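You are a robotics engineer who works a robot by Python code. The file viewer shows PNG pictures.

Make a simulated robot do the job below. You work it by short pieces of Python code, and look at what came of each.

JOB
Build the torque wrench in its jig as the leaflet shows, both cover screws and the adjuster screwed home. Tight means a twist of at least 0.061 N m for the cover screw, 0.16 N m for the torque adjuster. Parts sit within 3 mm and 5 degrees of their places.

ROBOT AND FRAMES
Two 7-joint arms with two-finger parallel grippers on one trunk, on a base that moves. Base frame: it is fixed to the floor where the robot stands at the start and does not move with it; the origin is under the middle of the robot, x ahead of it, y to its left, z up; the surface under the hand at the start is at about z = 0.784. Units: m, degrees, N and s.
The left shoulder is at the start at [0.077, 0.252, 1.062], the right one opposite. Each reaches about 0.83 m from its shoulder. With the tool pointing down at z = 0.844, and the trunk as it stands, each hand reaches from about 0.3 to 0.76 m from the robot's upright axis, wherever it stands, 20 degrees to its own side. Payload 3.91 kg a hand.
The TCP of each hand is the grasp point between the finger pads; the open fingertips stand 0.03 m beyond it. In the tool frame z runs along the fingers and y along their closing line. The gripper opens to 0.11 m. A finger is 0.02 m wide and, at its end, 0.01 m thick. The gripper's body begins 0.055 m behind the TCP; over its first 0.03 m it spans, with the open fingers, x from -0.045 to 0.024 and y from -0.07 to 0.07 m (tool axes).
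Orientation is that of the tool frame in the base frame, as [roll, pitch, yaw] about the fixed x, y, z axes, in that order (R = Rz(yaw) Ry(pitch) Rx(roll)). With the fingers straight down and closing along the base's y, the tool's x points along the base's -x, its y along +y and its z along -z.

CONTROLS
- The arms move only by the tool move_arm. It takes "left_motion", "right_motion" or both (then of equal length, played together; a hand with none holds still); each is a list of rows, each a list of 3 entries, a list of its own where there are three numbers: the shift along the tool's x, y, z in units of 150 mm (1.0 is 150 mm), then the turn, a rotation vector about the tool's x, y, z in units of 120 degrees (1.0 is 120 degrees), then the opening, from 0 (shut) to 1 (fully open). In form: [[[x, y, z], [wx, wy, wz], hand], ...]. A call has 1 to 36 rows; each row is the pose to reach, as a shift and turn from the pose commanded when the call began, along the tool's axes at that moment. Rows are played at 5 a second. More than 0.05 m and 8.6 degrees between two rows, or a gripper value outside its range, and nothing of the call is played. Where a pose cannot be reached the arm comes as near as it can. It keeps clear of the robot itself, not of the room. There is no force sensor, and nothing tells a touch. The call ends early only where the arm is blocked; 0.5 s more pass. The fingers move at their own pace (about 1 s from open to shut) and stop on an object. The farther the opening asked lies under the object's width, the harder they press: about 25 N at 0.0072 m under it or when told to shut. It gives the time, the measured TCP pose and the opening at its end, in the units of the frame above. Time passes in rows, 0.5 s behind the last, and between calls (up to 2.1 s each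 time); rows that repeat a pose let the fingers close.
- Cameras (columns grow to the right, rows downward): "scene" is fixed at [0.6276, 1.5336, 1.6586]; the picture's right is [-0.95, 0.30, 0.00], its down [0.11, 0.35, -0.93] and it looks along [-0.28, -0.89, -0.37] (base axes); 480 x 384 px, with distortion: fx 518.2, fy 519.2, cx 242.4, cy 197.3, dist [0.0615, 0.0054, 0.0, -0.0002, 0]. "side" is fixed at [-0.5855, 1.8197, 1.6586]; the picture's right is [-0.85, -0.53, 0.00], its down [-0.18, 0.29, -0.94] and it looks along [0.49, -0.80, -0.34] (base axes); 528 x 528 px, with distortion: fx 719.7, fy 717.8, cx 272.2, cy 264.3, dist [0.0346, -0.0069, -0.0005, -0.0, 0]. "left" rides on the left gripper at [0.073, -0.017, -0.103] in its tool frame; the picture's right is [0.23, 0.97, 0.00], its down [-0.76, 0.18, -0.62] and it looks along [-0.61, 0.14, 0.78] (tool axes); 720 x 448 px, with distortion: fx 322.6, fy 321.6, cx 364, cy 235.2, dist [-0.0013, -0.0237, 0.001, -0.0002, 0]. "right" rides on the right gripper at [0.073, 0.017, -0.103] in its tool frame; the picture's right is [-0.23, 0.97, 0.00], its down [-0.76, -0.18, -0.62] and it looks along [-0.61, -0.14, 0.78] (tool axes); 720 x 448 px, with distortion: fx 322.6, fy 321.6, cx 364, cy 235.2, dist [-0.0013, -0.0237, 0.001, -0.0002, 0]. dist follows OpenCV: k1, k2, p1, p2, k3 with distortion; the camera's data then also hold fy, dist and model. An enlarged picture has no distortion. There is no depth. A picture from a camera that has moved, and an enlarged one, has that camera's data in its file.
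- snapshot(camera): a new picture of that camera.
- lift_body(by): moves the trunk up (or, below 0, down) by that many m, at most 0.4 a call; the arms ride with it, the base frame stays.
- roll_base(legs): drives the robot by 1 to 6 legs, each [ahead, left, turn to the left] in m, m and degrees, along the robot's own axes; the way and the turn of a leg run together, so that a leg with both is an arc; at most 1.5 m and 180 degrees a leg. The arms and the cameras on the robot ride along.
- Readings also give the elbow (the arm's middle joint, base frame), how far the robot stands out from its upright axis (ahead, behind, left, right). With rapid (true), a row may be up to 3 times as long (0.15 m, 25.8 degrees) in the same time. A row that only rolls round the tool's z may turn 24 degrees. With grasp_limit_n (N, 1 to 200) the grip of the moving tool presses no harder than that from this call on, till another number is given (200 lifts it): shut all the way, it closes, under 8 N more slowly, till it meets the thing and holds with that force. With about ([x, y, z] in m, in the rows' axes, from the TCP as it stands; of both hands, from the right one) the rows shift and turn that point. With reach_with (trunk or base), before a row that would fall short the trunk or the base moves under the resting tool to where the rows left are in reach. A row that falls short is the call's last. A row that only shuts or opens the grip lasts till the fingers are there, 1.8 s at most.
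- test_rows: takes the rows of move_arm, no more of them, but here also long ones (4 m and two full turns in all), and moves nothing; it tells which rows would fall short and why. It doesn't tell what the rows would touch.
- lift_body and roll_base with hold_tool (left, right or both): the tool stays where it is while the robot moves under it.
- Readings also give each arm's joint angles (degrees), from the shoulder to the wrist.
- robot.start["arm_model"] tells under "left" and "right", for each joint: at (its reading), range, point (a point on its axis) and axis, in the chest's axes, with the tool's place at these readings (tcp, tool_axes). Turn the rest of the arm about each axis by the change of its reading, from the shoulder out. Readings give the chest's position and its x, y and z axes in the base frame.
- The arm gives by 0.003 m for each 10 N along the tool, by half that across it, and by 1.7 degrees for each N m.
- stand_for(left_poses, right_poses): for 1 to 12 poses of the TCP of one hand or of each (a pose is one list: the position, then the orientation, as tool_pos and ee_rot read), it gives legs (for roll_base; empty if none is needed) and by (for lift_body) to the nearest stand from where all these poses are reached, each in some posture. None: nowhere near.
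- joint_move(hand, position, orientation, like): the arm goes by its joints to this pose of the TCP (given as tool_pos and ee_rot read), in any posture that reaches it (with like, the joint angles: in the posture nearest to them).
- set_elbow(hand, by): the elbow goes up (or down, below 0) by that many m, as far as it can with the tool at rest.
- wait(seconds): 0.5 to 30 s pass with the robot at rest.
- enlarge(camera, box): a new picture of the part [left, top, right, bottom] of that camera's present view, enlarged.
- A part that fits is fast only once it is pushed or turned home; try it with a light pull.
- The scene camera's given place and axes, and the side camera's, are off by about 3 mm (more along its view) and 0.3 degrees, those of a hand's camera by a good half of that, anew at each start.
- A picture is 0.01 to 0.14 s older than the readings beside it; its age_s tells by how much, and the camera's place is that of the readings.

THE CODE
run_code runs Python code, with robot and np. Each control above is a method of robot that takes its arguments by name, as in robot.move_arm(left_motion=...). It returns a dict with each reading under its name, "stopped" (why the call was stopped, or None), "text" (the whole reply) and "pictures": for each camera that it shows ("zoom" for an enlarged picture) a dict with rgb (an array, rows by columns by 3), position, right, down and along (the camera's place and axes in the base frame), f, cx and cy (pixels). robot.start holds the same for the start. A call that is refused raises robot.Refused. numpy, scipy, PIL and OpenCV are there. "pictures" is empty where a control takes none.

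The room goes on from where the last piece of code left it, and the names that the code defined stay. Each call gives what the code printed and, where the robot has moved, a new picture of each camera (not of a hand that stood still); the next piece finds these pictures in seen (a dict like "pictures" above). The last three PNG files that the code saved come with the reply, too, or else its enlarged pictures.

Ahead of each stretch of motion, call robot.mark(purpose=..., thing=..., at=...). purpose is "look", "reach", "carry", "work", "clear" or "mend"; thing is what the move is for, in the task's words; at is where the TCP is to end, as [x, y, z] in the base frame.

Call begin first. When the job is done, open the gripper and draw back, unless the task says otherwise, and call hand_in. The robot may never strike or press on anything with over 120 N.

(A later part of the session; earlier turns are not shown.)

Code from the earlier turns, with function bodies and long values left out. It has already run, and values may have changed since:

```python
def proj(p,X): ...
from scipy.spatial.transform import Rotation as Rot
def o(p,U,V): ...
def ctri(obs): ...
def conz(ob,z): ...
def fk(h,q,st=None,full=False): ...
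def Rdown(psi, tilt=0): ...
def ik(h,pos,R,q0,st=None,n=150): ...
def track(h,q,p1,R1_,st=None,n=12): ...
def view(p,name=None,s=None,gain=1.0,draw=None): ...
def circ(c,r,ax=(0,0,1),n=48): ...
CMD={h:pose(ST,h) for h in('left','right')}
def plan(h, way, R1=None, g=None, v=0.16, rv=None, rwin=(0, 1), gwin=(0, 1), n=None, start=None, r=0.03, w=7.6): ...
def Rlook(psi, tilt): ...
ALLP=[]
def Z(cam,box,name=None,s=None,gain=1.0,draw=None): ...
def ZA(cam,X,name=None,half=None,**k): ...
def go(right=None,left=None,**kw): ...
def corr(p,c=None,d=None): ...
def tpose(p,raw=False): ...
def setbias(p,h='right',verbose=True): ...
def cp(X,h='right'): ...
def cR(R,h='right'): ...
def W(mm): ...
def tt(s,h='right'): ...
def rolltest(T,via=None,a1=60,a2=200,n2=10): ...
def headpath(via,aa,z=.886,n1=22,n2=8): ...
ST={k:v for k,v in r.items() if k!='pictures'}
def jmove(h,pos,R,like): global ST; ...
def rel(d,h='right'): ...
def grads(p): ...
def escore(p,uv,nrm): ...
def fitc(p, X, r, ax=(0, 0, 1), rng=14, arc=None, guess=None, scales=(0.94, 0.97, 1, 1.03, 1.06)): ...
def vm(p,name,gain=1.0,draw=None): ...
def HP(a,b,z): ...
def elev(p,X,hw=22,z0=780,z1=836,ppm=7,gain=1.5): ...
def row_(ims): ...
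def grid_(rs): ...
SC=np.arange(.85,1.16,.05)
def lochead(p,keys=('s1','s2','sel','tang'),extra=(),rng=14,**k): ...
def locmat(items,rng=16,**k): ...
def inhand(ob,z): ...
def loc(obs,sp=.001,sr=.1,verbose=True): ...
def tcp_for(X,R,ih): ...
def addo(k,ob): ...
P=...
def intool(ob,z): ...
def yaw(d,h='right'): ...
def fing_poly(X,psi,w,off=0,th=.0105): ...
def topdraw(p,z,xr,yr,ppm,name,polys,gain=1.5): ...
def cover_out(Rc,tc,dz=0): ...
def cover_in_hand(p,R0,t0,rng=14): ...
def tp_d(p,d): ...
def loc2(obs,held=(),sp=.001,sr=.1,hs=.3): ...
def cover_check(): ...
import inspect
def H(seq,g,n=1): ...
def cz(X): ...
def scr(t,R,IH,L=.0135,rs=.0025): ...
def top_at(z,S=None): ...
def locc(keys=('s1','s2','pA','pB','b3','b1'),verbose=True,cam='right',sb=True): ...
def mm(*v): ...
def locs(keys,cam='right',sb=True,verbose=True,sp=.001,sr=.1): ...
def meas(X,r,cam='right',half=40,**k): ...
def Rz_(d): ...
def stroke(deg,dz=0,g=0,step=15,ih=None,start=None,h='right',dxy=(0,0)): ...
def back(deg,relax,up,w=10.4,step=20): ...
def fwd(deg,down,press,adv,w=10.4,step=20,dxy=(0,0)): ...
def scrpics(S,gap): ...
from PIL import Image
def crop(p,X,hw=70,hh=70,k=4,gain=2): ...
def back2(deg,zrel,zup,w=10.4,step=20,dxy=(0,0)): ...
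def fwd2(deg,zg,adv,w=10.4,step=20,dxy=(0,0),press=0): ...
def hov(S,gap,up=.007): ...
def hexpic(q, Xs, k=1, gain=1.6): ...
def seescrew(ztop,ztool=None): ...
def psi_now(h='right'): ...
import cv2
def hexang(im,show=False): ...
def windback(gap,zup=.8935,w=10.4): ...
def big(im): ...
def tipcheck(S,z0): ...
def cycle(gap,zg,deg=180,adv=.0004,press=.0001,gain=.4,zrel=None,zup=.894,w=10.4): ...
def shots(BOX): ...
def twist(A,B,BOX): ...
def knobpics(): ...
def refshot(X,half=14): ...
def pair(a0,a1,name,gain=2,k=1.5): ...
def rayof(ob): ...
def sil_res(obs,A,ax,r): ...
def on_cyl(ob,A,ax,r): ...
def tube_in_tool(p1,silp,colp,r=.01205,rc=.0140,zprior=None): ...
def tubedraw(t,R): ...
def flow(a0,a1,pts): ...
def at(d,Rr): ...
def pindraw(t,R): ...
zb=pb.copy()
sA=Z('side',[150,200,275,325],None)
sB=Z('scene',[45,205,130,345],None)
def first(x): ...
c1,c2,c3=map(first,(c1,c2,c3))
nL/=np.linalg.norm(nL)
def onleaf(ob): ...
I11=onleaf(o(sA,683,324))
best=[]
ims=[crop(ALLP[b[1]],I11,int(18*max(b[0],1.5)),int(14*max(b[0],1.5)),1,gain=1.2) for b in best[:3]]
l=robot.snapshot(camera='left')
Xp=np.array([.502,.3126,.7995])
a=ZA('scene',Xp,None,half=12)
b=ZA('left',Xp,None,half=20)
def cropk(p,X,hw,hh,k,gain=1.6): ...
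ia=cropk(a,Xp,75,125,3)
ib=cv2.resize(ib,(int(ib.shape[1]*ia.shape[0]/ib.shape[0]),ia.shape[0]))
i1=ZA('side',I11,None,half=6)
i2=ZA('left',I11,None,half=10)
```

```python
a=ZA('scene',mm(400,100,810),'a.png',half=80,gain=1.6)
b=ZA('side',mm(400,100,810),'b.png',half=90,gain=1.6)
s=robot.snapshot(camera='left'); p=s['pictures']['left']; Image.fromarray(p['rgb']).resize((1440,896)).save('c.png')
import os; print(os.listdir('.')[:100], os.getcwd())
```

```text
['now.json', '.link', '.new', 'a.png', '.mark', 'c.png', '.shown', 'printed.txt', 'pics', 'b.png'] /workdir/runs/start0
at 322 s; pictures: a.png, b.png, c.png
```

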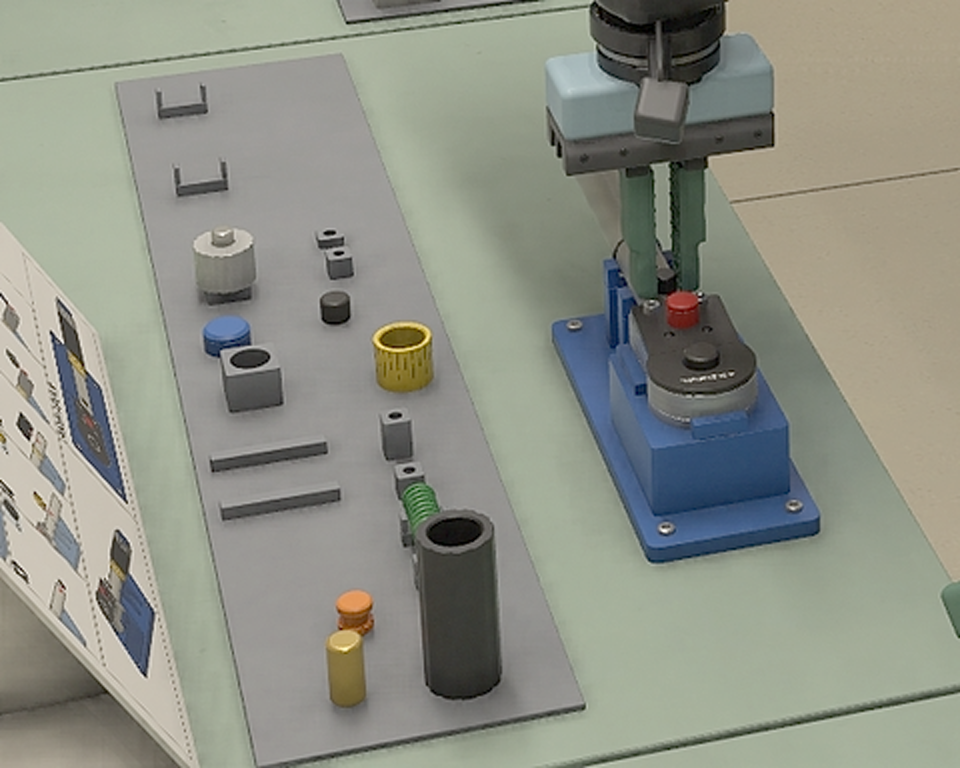

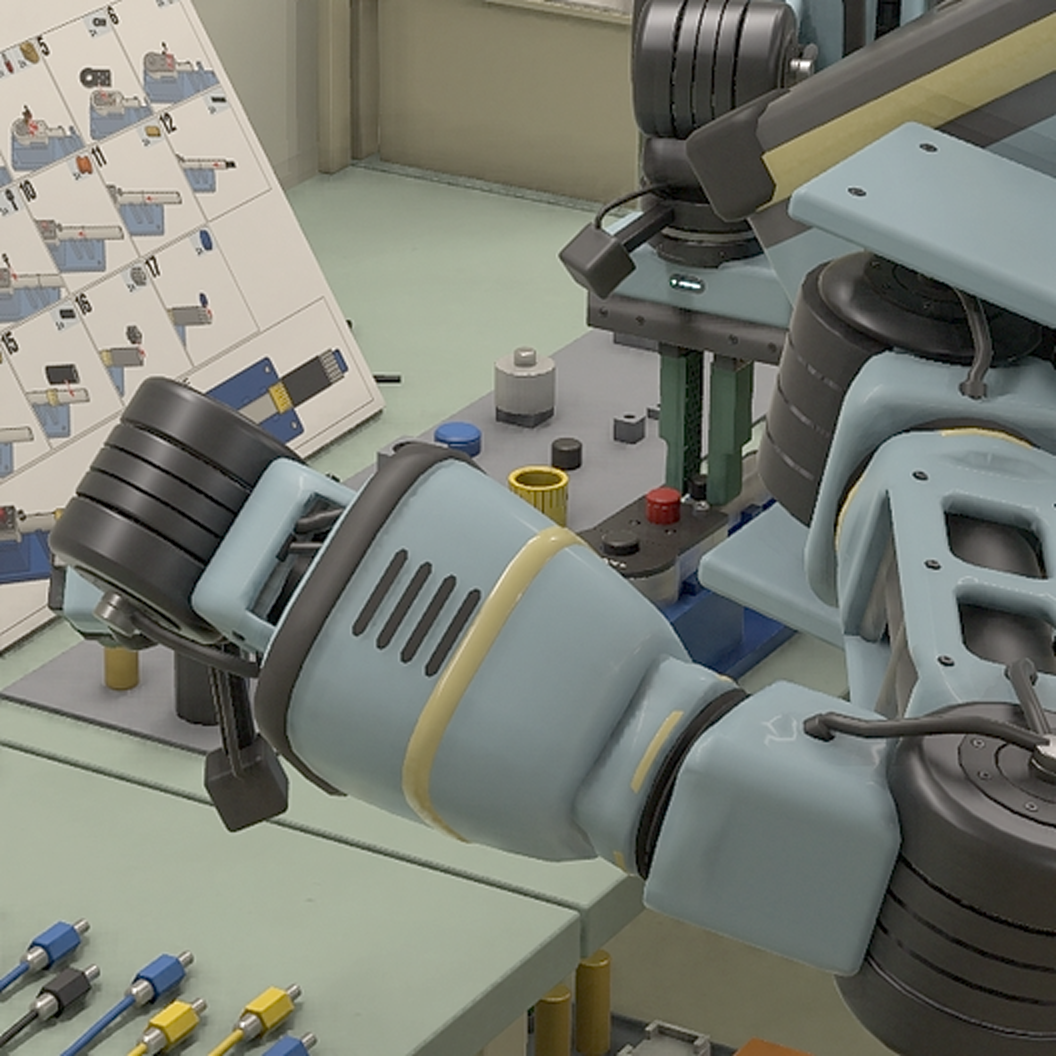

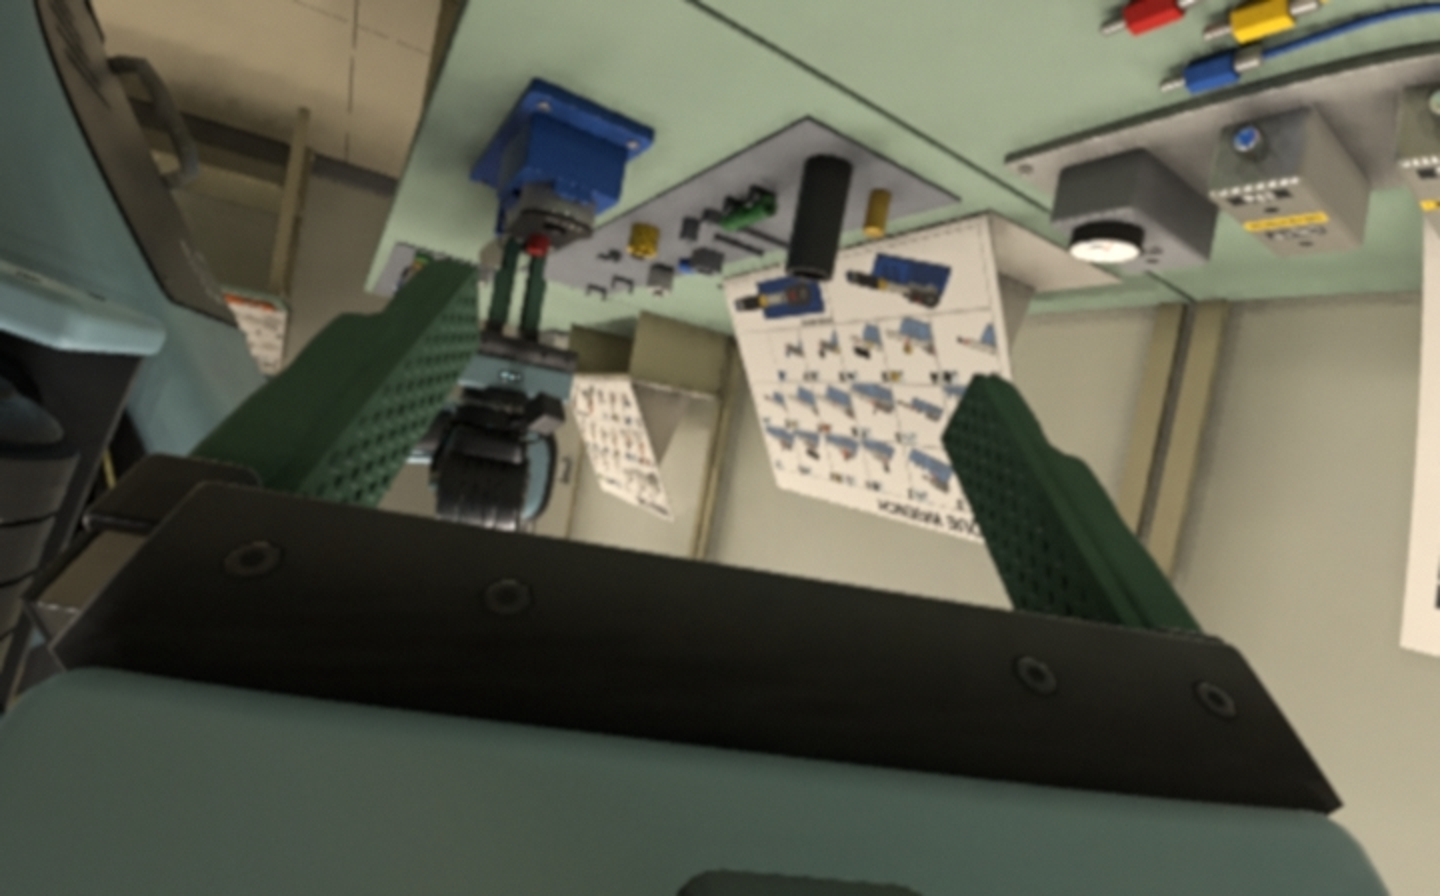

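```python
print(b['cam'], b.keys())
s=robot.snapshot(camera='side'); p=s['pictures']['side']; Image.fromarray(p['rgb']).resize((1056,1056)).save('a.png')
import os
print(len(os.listdir('pics')), sorted(os.listdir('pics'))[:10])
print(len(ALLP))
```

```text
side dict_keys(['position', 'right', 'down', 'along', 'f', 'cx', 'cy', 'age_s', 'rgb', 'cam', 's', 'st'])
2824 ['000_left.json', '000_left.png', '000_right.json', '000_right.png', '000_scene.json', '000_scene.png', '000_side.json', '000_side.png', '001_left.json', '001_left.png']
524
at 322 s; pictures: a.png
```

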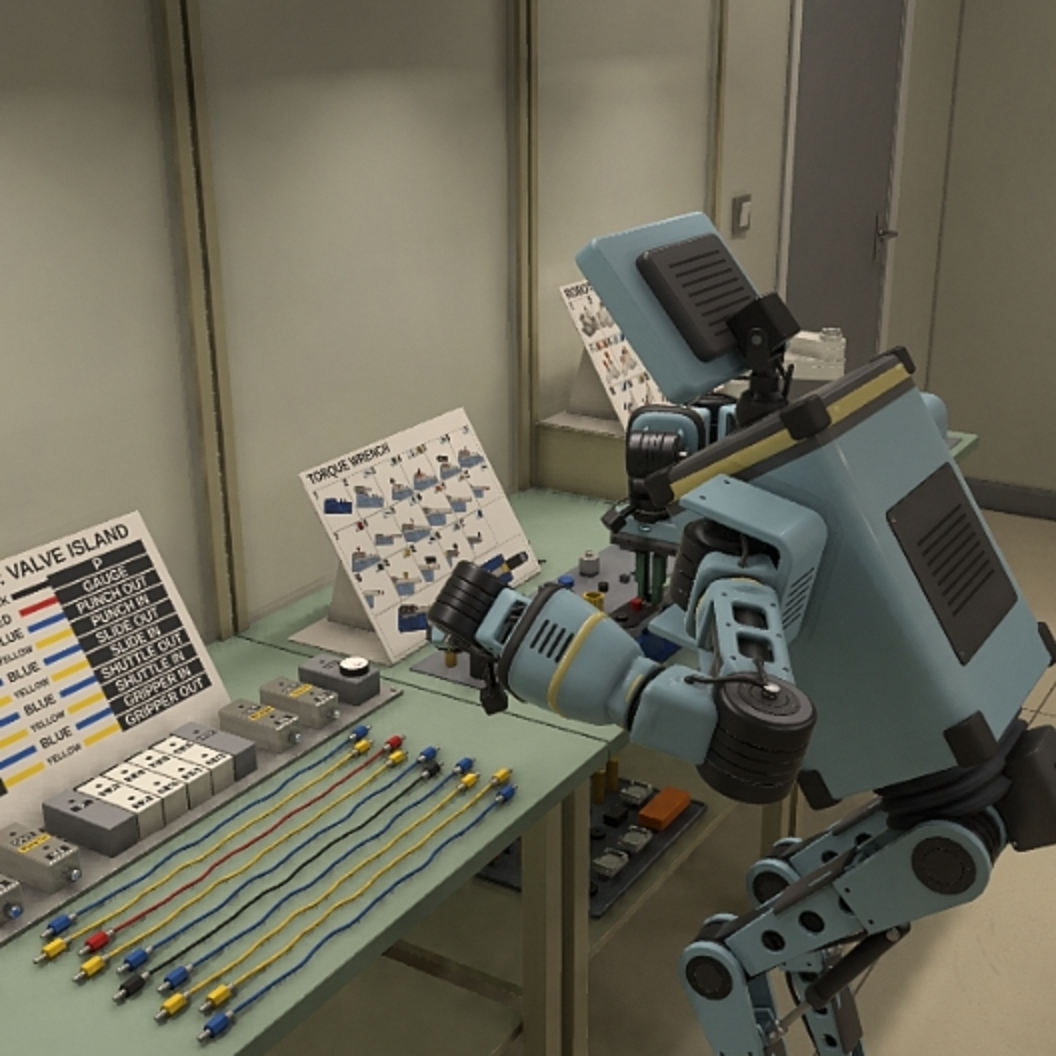

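```python
a=Z('side',[195,235,255,295],'a.png',gain=1.3)
b=Z('side',[170,265,240,325],'b.png',gain=1.3)
c=Z('side',[215,255,275,305],'c.png',gain=1.3)
```

```text
at 322 s; pictures: a.png, b.png, c.png
```

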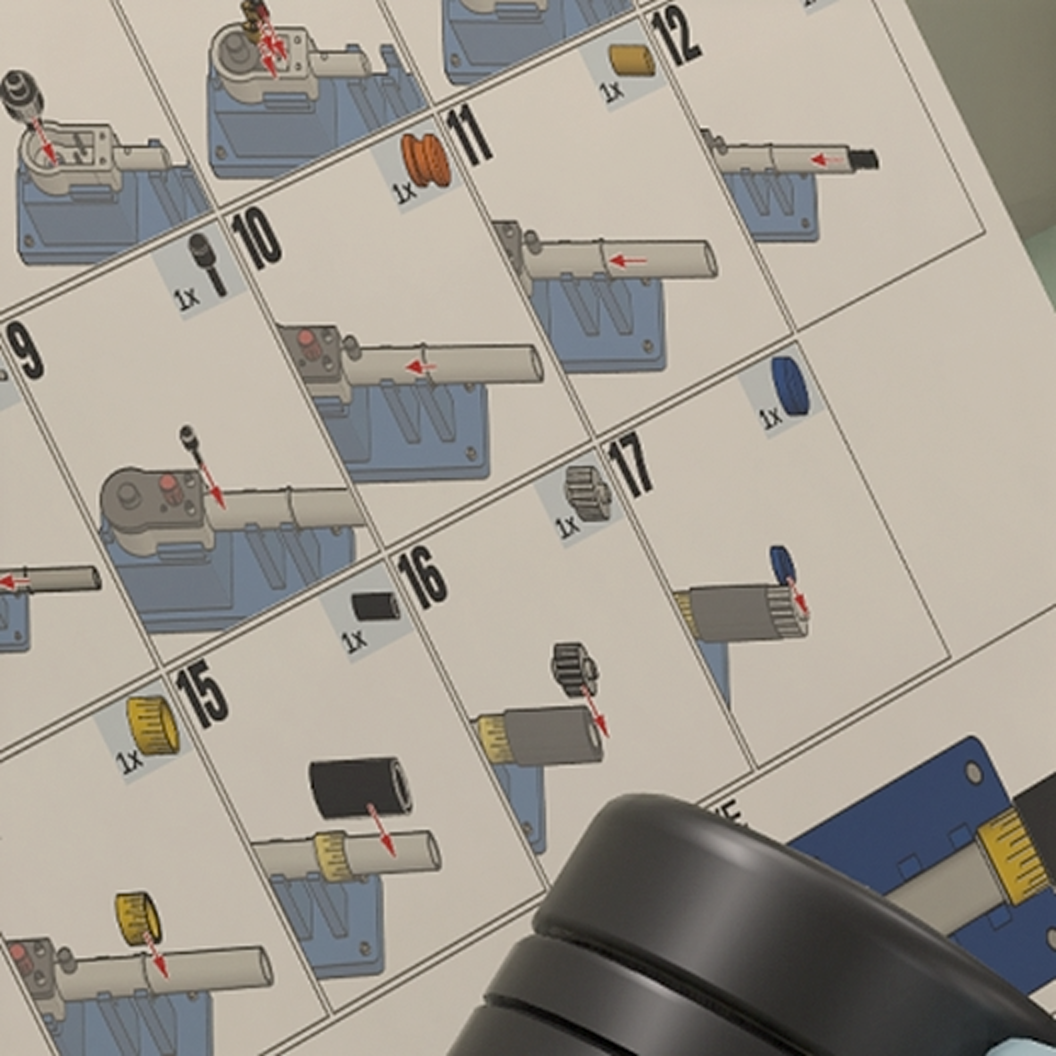

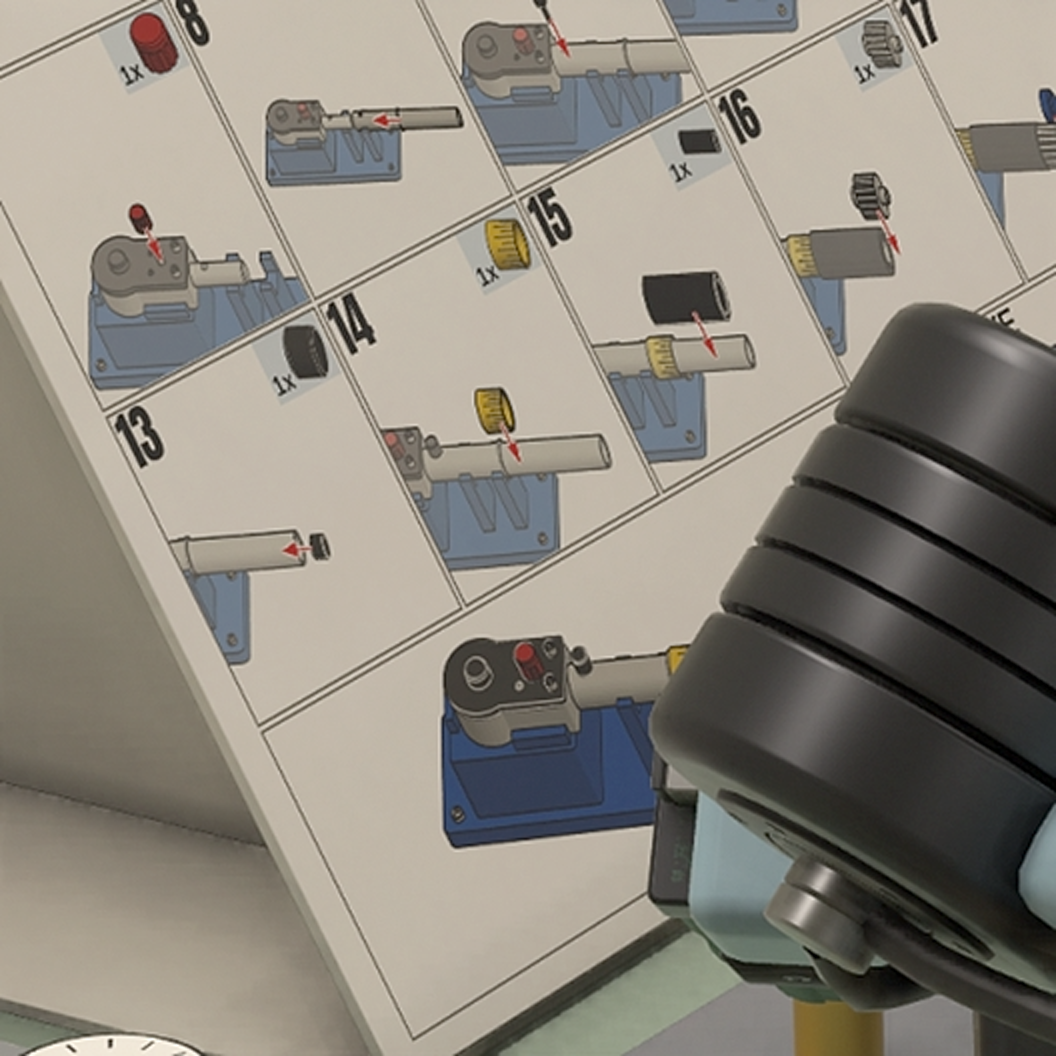

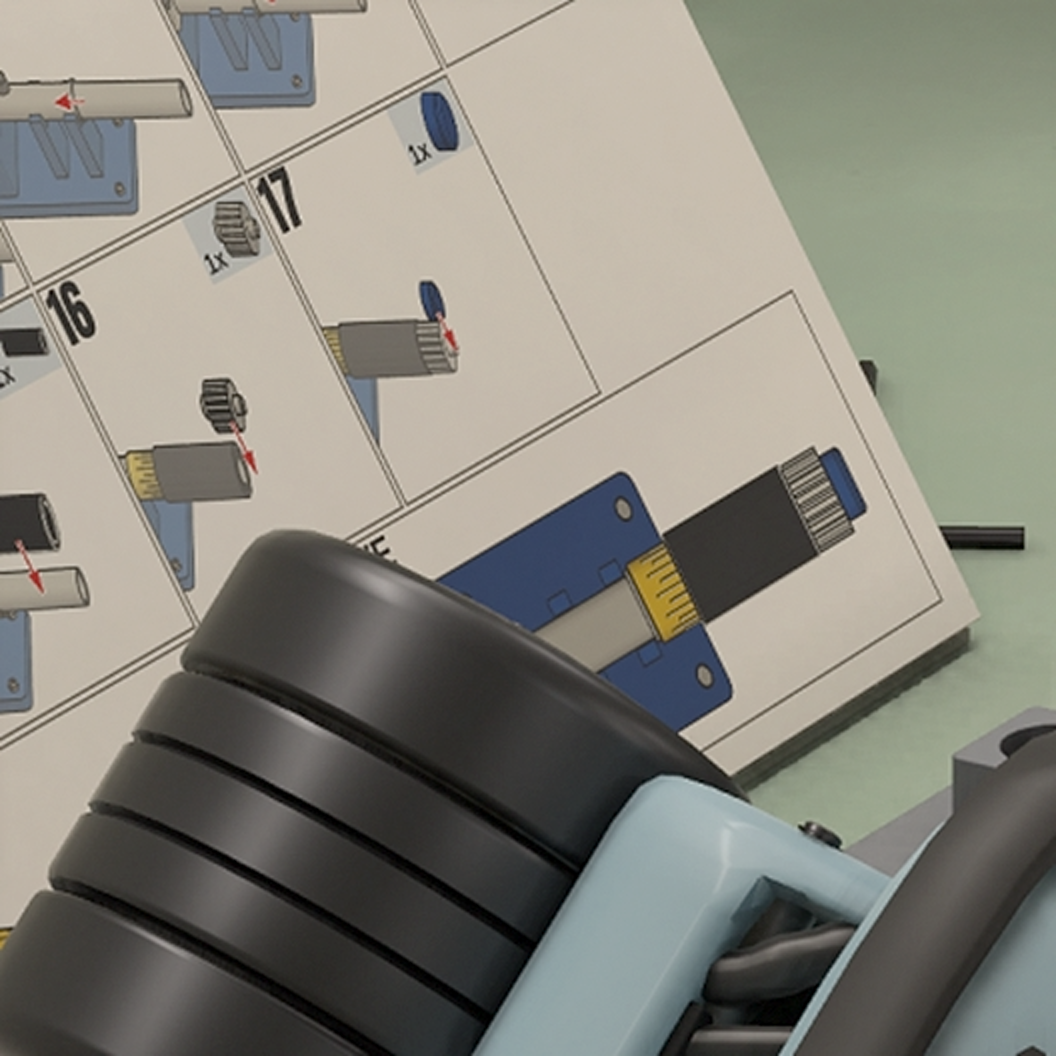

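```python
q=np.array(ST['right_joint angles'])
lam=13
def ih_for(lam,depth,xc=6.0):
    # tool-frame place of the part's top-face centre, gripped 'depth' mm below its top
    a=np.array([np.sin(np.radians(lam)),0,np.cos(np.radians(lam))])
    return (np.array([xc,0,30.5])-a*depth)/1000
ihr=ih_for(lam,3.2)
Rins=Rdown(90,90-lam)
pins=tcp_for(mm(299,-73-20,840),Rins,ihr)
print('ins',pins)
for psi in (60,90,120,150,180,220):
    R=Rlook(psi,lam); pk=tcp_for(P['roller'],R,ihr)
    q1,e1=track('right',q,pk+[0,0,.08],R,n=24); q2,e2=track('right',q1,pk,R)
    q3,e3=track('right',q2,pk+[0,0,.1],R); q4,e4=track('right',q3,pins+[0,-.02,.05],Rins,n=30); q5,e5=track('right',q4,pins,Rins)
    print(psi,np.round(q2),round(e2,4),np.round(q5),round(e5,4))
    s=plan('right',[CMD['right'][0]+[0,0,.04],pk+[0,0,.07],pk],R,rwin=(.15,.85))
    s2=plan('right',[pk+[0,0,.1],pins+[.02,-.03,.09],pins],Rins,rwin=(.15,.85),start=s[-1])
    print('   ',tt(s),'|',tt(s+s2))
p_,R_,pts,axs=fk('right',q5,None,True); print(np.round(np.array(pts),3))
```

```text
ins [ 0.299  -0.1209  0.841 ]
60 [118. -14. -92.  53. -92. 100.   7.] 0.0 [  71.   92.  -74.  119.  -12.   57. -120.] 0.0
    OK | OK
90 [118. -13. -93.  59. -96.  98. -18.] 0.0 [  69.   92.  -72.  119.  -12.   57. -120.] 0.0
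    OK | OK
120 [ 119.  -10.  -94.   67. -100.   95.  -43.] 0.0 [  68.   92.  -71.  119.  -12.   57. -120.] 0.0
    OK | OK
150 [ 119.   -6.  -94.   75. -104.   90.  -68.] 0.0 [  68.   92.  -71.  119.  -12.   57. -120.] 0.0
    OK | OK
180 [ 119.   -2.  -94.   81. -106.   84.  -96.] 0.0 [  69.   92.  -72.  119.  -12.   57. -120.] 0.0
    OK | OK
220 [ 117.    3.  -91.   84. -104.   78. -138.] 0.0 [  73.   92.  -76.  119.  -12.   57. -120.] 0.0
    OK | OK
[[ 0.049 -0.012  1.059]
 [ 0.049 -0.082  1.059]
 [ 0.046 -0.182  1.063]
 [ 0.065 -0.416  1.052]
 [ 0.147 -0.399  0.993]
 [ 0.299 -0.306  0.884]
 [ 0.299 -0.252  0.871]]
at 322 s; pictures: scene, side
```

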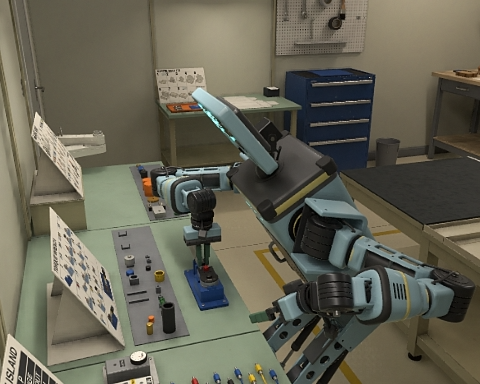

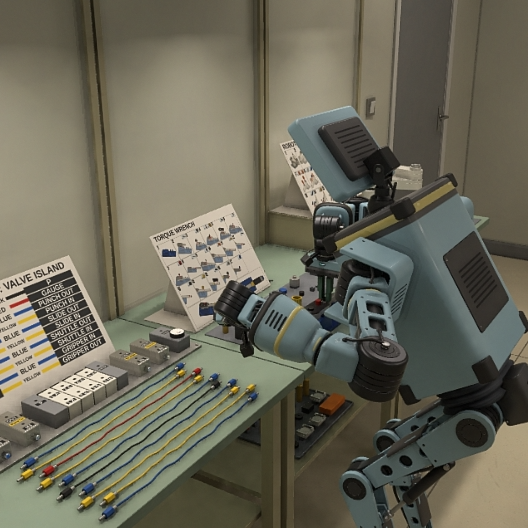

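```python
p0,R0=CMD['right']
pn=zb+mm(.9,0,0)
robot.mark(purpose='clear',thing='pivot pin',at=[float(v) for v in pn+mm(0,0,35)])
s=[(p0+(pn-p0)*.6,R0,0),(pn,R0,0),(pn,R0,0),(pn,R0,W(19))]
s+= [(pn+mm(0,0,4),R0,W(19)),(pn+mm(0,0,18),R0,W(19)),(pn+mm(0,0,38),R0,W(21))]
r=go(s)
lam=13; ihr=ih_for(lam,3.2,6.5)
Rp=Rlook(220,lam); pk=tcp_for(P['roller'],Rp,ihr)
pre=pk+mm(0,0,28)
robot.mark(purpose='reach',thing='roller',at=[float(v) for v in pk])
s=plan('right',[CMD['right'][0]+mm(30,20,25),pre+mm(-25,-25,50),pre],Rp,g=W(29),rwin=(0,.85),gwin=(0,.5))
print(len(s)); r=go(s)
a=ZA('right',P['roller'],'a.png',half=50,gain=1.5,draw=[circ(P['roller'],.00815)])
```

```text
right t 324.2 pos [298.5 100.6 921.1] err [-1.01 -0.68  0.6 ] roterr [0.19 0.07 0.33] w 21.0 q [121  26 -78 132 -84  99  17] stopped None
23
right t 329.1 pos [490.9 257.3 855.4] err [ 1.05 -1.47  0.03] roterr [0.1  0.34 0.07] w 28.7 q [ 119    3  -89   84 -102   81 -138] stopped None
at 329 s; pictures: scene, right, side, a.png
```

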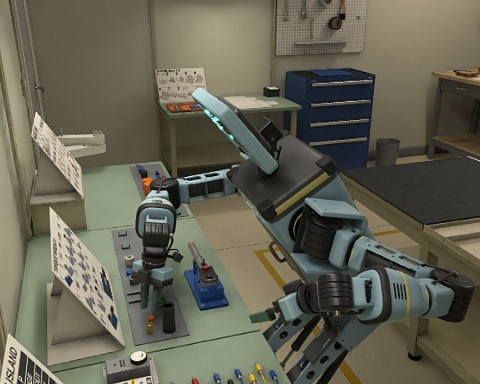

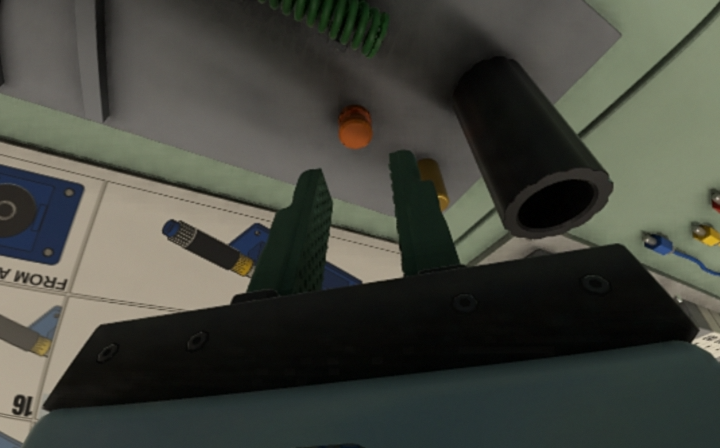

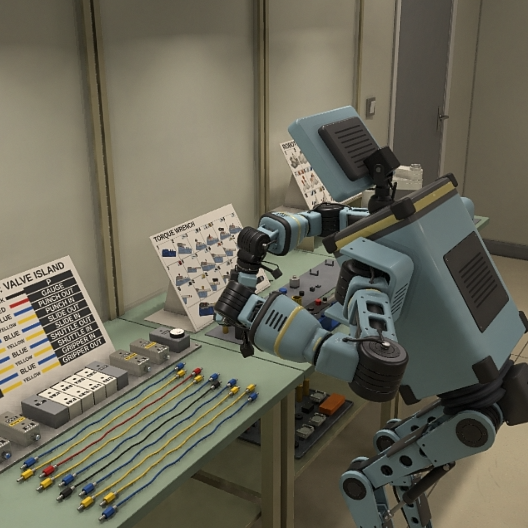

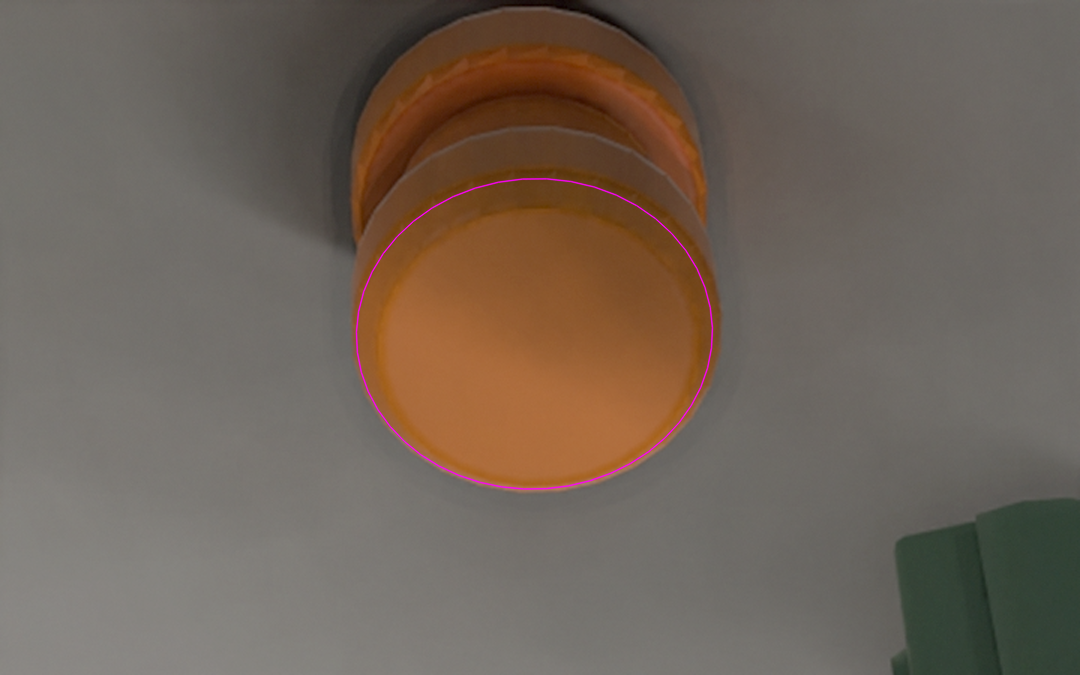

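```python
a=ZA('right',P['roller']-mm(0,0,6),None,half=40)
ob=fitc(a,P['roller'],.0072,scales=SC); print(a['lastfit'])
Xr=conz(ob,P['roller'][2]); print(Xr*1000)
dr=[]
for dz,r_,col in ((0,7.2,(255,0,255)),(1,8.2,(0,255,0)),(5,8.2,(0,255,255)),(10.6,8.2,(255,255,0)),(14.6,8.2,(255,255,255))):
    dr.append((circ(Xr-mm(0,0,dz),r_/1000),col))
view(a,'a.png',gain=1.6,draw=dr); view(a,'b.png',gain=1.6)
b=Z('right',[240,0,400,90],'c.png',gain=2)
```

```text
(2.26, np.float64(8.28), array([1.9, 0.2]))
[490.2253 259.2067 799.3865]
at 329 s; pictures: a.png, b.png, c.png
```

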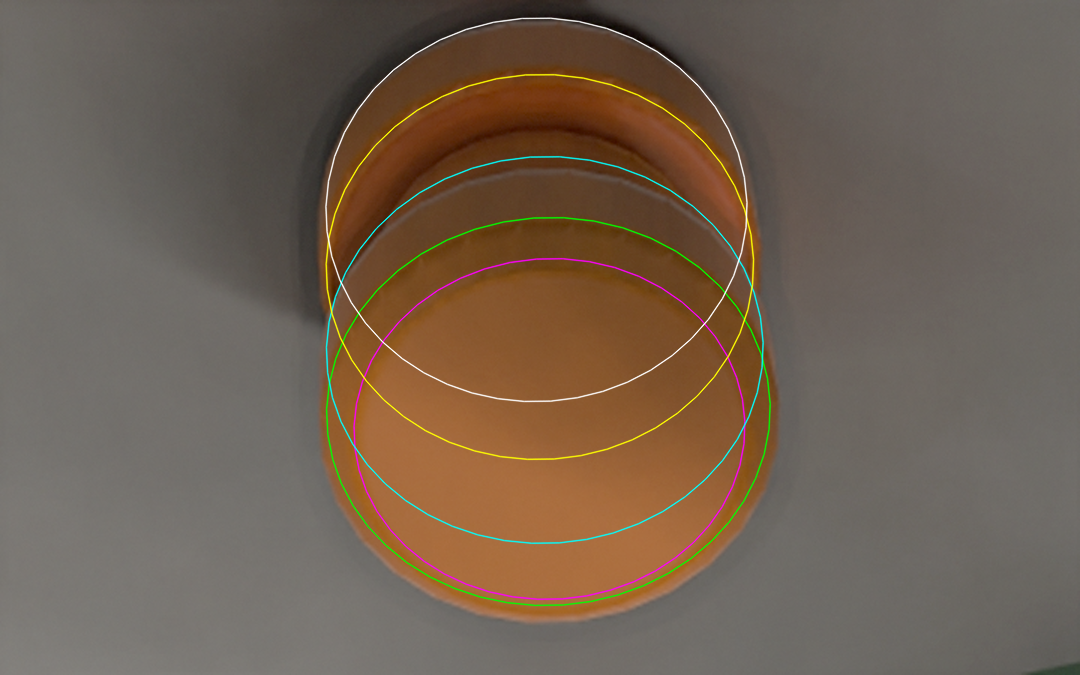

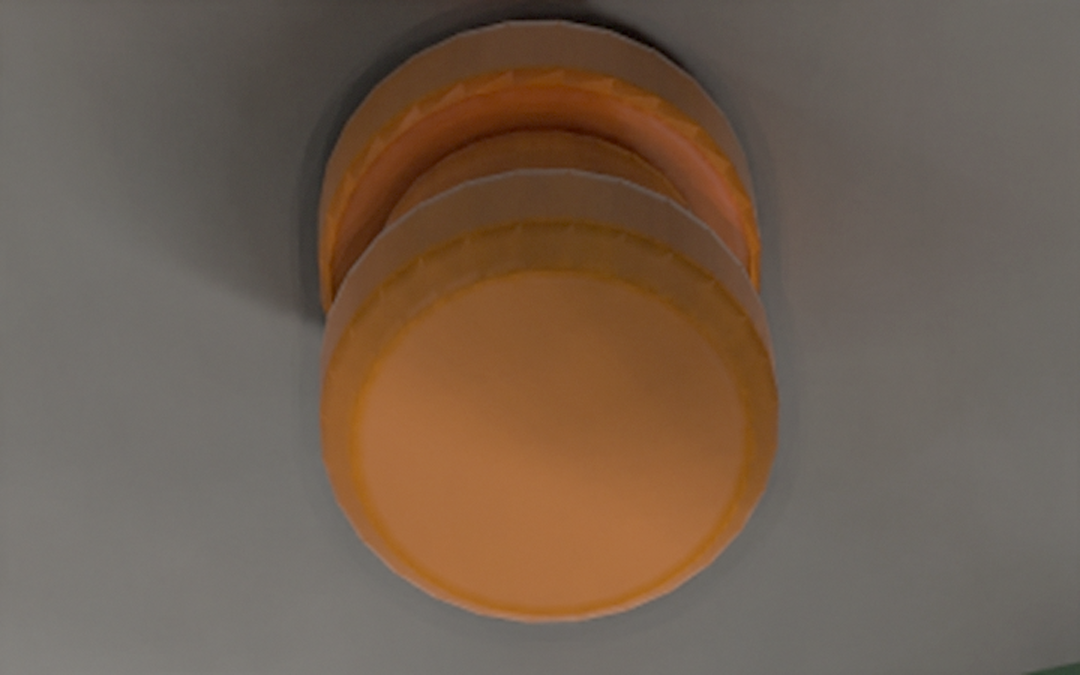

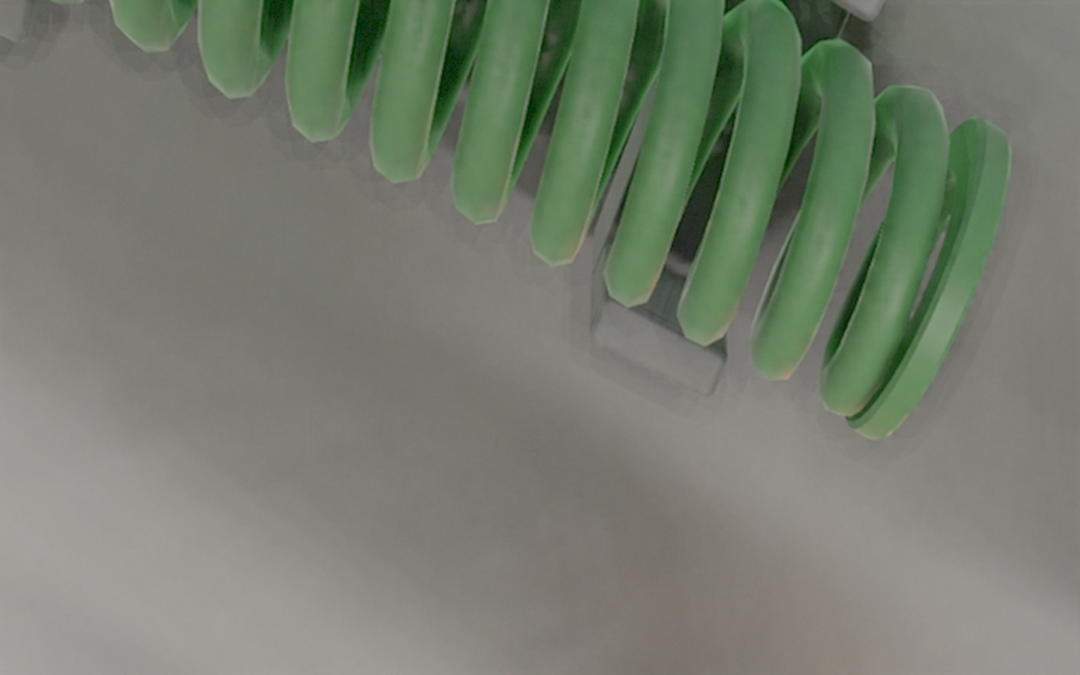

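```python
zt=.7994
L_=conz(o(a,356,435),zt);R_=conz(o(a,745,432),zt);T_=conz(o(a,551,270),zt);B_=conz(o(a,549,610),zt)
print(np.linalg.norm(L_-R_)*1000,np.linalg.norm(T_-B_)*1000,(L_+R_)*500,(T_+B_)*500)
Xr=(T_+B_)/2; 
ax=np.array([0,0,1.])
sil=[o(a,322,420),o(a,778,410),o(a,319,225),o(a,760,240)]
print(np.array(sil_res(sil,Xr,ax,0))*1000)
rr=.00835
for uv in ((551,221),(550,169),(545,69),(542,20)):
    print(uv,np.round((on_cyl(o(a,*uv),Xr,ax,rr)-Xr)*1000,2))
t,R=tpose(a); print(t*1000,CMD['right'][0]*1000,np.degrees(Rot.from_matrix(R@CMD['right'][1].T).as_rotvec()))
# spring end
for uv in ((975,120),(880,438),(1008,150),(893,430)): print(np.round(conz(o(b,*uv),.797)*1000,1))
for uv in ((155,50),(237,97),(318,140),(402,182),(480,222),(556,264),(630,305),(705,343),(775,380),(843,415)): print(np.round(conz(o(b,*uv),.797)*1000,1))
```

```text
14.330469117023622 14.427628395735232 [490.1566 259.2362 799.4   ] [490.6462 259.4372 799.4   ]
[8.3897 8.4997 8.4882 8.5712]
(551, 221) [-7.53 -3.62 -1.29]
(550, 169) [-7.56 -3.54 -4.71]
(545, 69) [ -7.58  -3.5  -11.54]
(542, 20) [ -7.58  -3.49 -15.03]
[489.3792 257.9428 856.2707] [489.8514 258.767  855.367 ] [-0.0533  0.3085  0.1588]
[438.7 246.  797. ]
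[456.  249.2 797. ]
[439.2 248.4 797. ]
[455.2 249.7 797. ]
[455.9 204.5 797. ]
[456. 209. 797.]
[456.  213.5 797. ]
[455.9 218.3 797. ]
[455.8 223.  797. ]
[455.9 227.6 797. ]
[456.  232.3 797. ]
[455.9 237.2 797. ]
[455.9 241.9 797. ]
[455.8 246.5 797. ]
at 329 s; pictures: none, as the robot has not moved
```

```python
setbias(a)
Xr=np.array([.4904,.2593,.7996]); a_pre=a
ihr=ih_for(lam,3.0,7.0)
pk=tcp_for(Xr,Rp,ihr)
s=plan('right',[cp(pk)],cR(Rp),g=W(24),n=5)
r=go(H(s,W(24),1))
a=ZA('right',Xr-mm(0,0,4),'a.png',half=45,gain=1.6,draw=[circ(Xr,.0072)])
b=ZA('scene',Xr+mm(0,0,5),'b.png',half=14,gain=1.6)
t,R=tpose(a); print(t*1000,pk*1000)
```

```text
true [489.38 257.94 856.27] bias [-0.47 -0.82  0.9 ] [-0.05  0.31  0.16]
right t 330.4 pos [491.4 260.1 828.1] err [0.56 0.   1.11] roterr [-0.28  0.12  0.29] w 24.6 q [ 116    3  -91   83 -104   78 -138] stopped None
[489.5463 259.4044 828.5108] [490.369  259.274  827.8929]
at 330 s; pictures: scene, right, side, a.png, b.png
```

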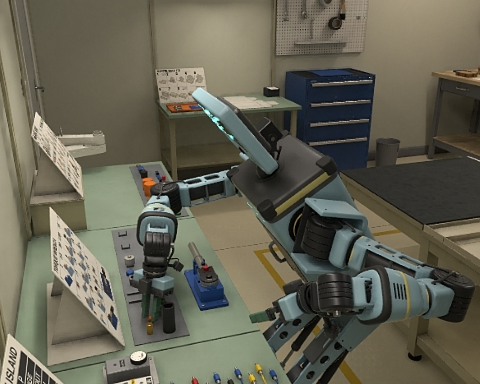

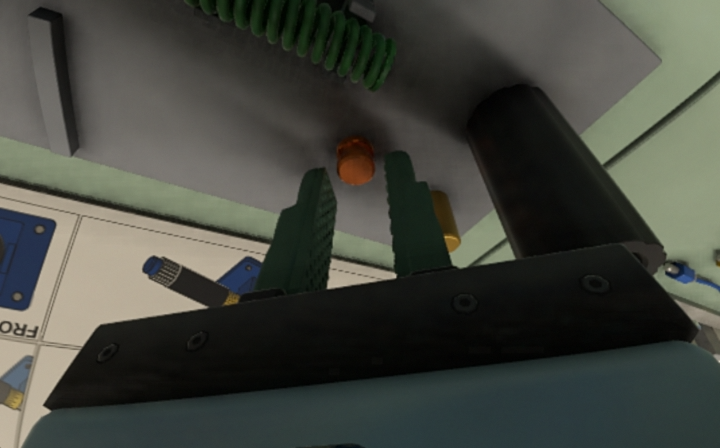

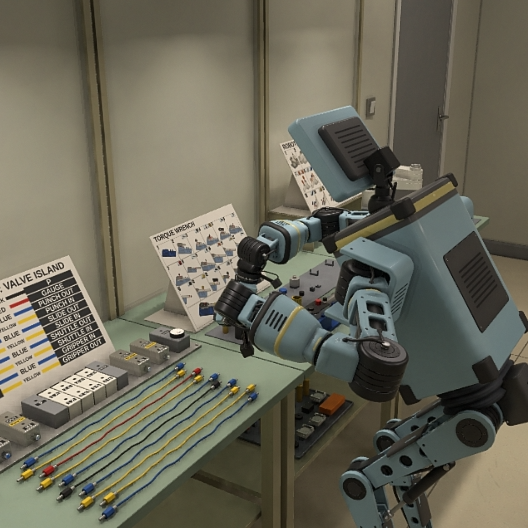

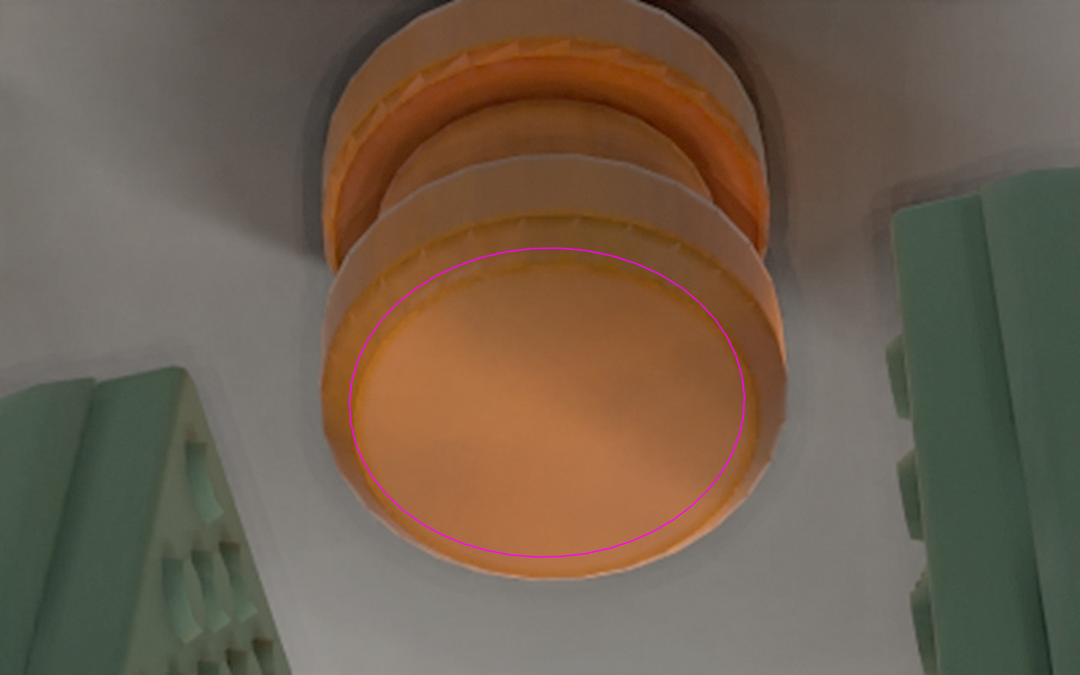

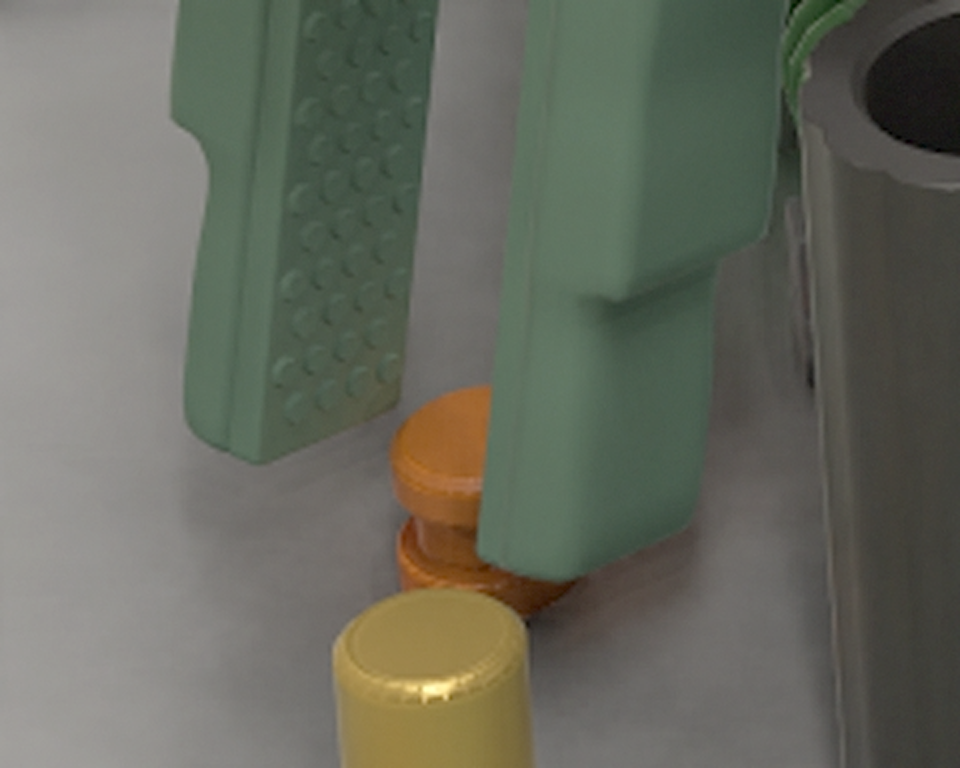

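```python
t,R=tpose(a)
w=ST['right_gripper_width']*1000
def tw(v,t=t,R=R): return t+R@np.array(v,float)/1000
qb=corr(b)
def shown(p,X): return (proj(corr(p),X)+.5)*p['s']-.5
for v,uv in (((-10,-w/2,30.5),(262,463)),((10,-w/2,30.5),(400,405)),((-10,w/2,30.5),(480,556))):
    print(v,np.round(shown(b,tw(v)),1),uv)
for zz in (27,27.5,28,28.5):
    X=intool(o(a,556,412),zz/1000)*1000
    print(zz,np.round(X,2),np.round(shown(b,tw(X)),1),np.round(tw(X)*1000,2))
print(np.round(intool(o(a,180,367),.0305)*1000,2),np.round(intool(o(a,895,211),.0305)*1000,2))
view(b,'b.png',gain=1.6,s=2)
```

```text
(-10, -12.3, 30.5) [265.  463.6] (262, 463)
(10, -12.3, 30.5) [412.3 400.4] (400, 405)
(-10, 12.3, 30.5) [470.  549.6] (480, 556)
27 [ 6.29 -0.   27.  ] [490.4 418.6] [489.54 259.21 800.79]
27.5 [ 6.04 -0.07 27.5 ] [487.5 424.2] [489.86 259.38 800.36]
28 [ 5.79 -0.15 28.  ] [484.6 429.8] [490.18 259.55 799.92]
28.5 [ 5.55 -0.22 28.5 ] [481.7 435.5] [490.5  259.72 799.49]
[  9.44 -13.57  30.5 ] [ 9.54 13.25 30.5 ]
at 330 s; pictures: b.png
```

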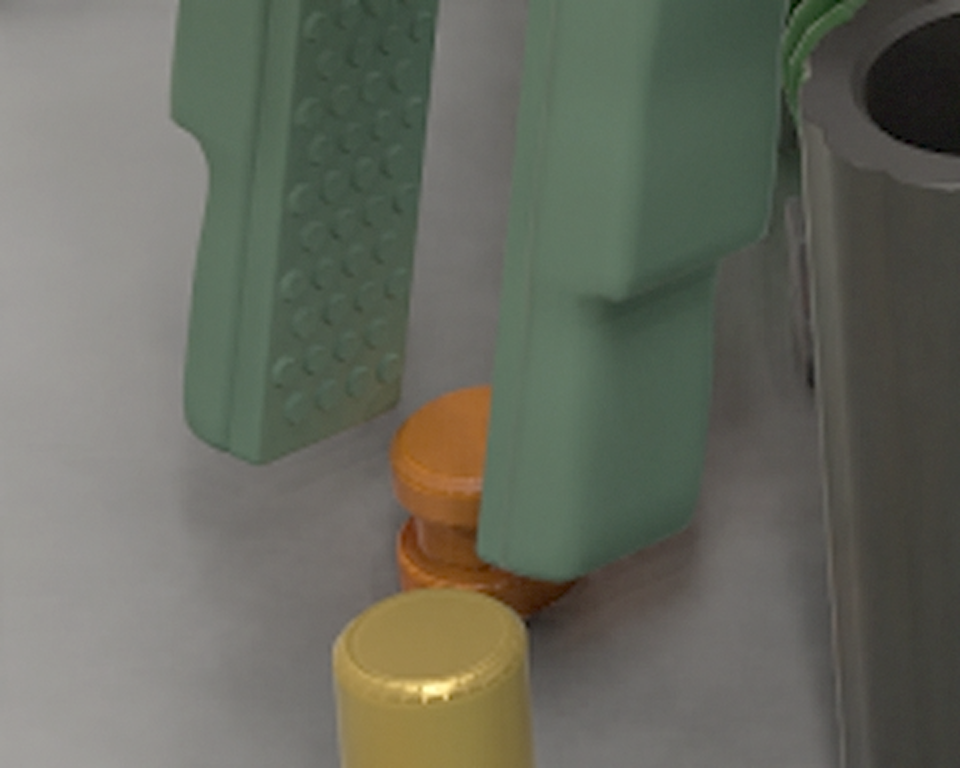

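```python
p0,R0=CMD['right']
p1=p0+R0@mm(-.6,-.15,.8)
r=go([(p1,R0,W(21)),(p1,R0,W(21))])
a=ZA('right',Xr-mm(0,0,4),'a.png',half=45,gain=1.6)
b=ZA('scene',Xr+mm(0,0,5),'b.png',half=14,gain=1.6)
t,R=tpose(a); print(t*1000)
```

```text
right t 331.0 pos [492.  258.6 827.7] err [ 0.47 -1.87  1.35] roterr [0.28 0.06 0.28] w 20.7 q [ 116    3  -91   84 -105   78 -138] stopped None
[492.4472 259.2923 827.9292]
at 331 s; pictures: scene, right, side, a.png, b.png
```

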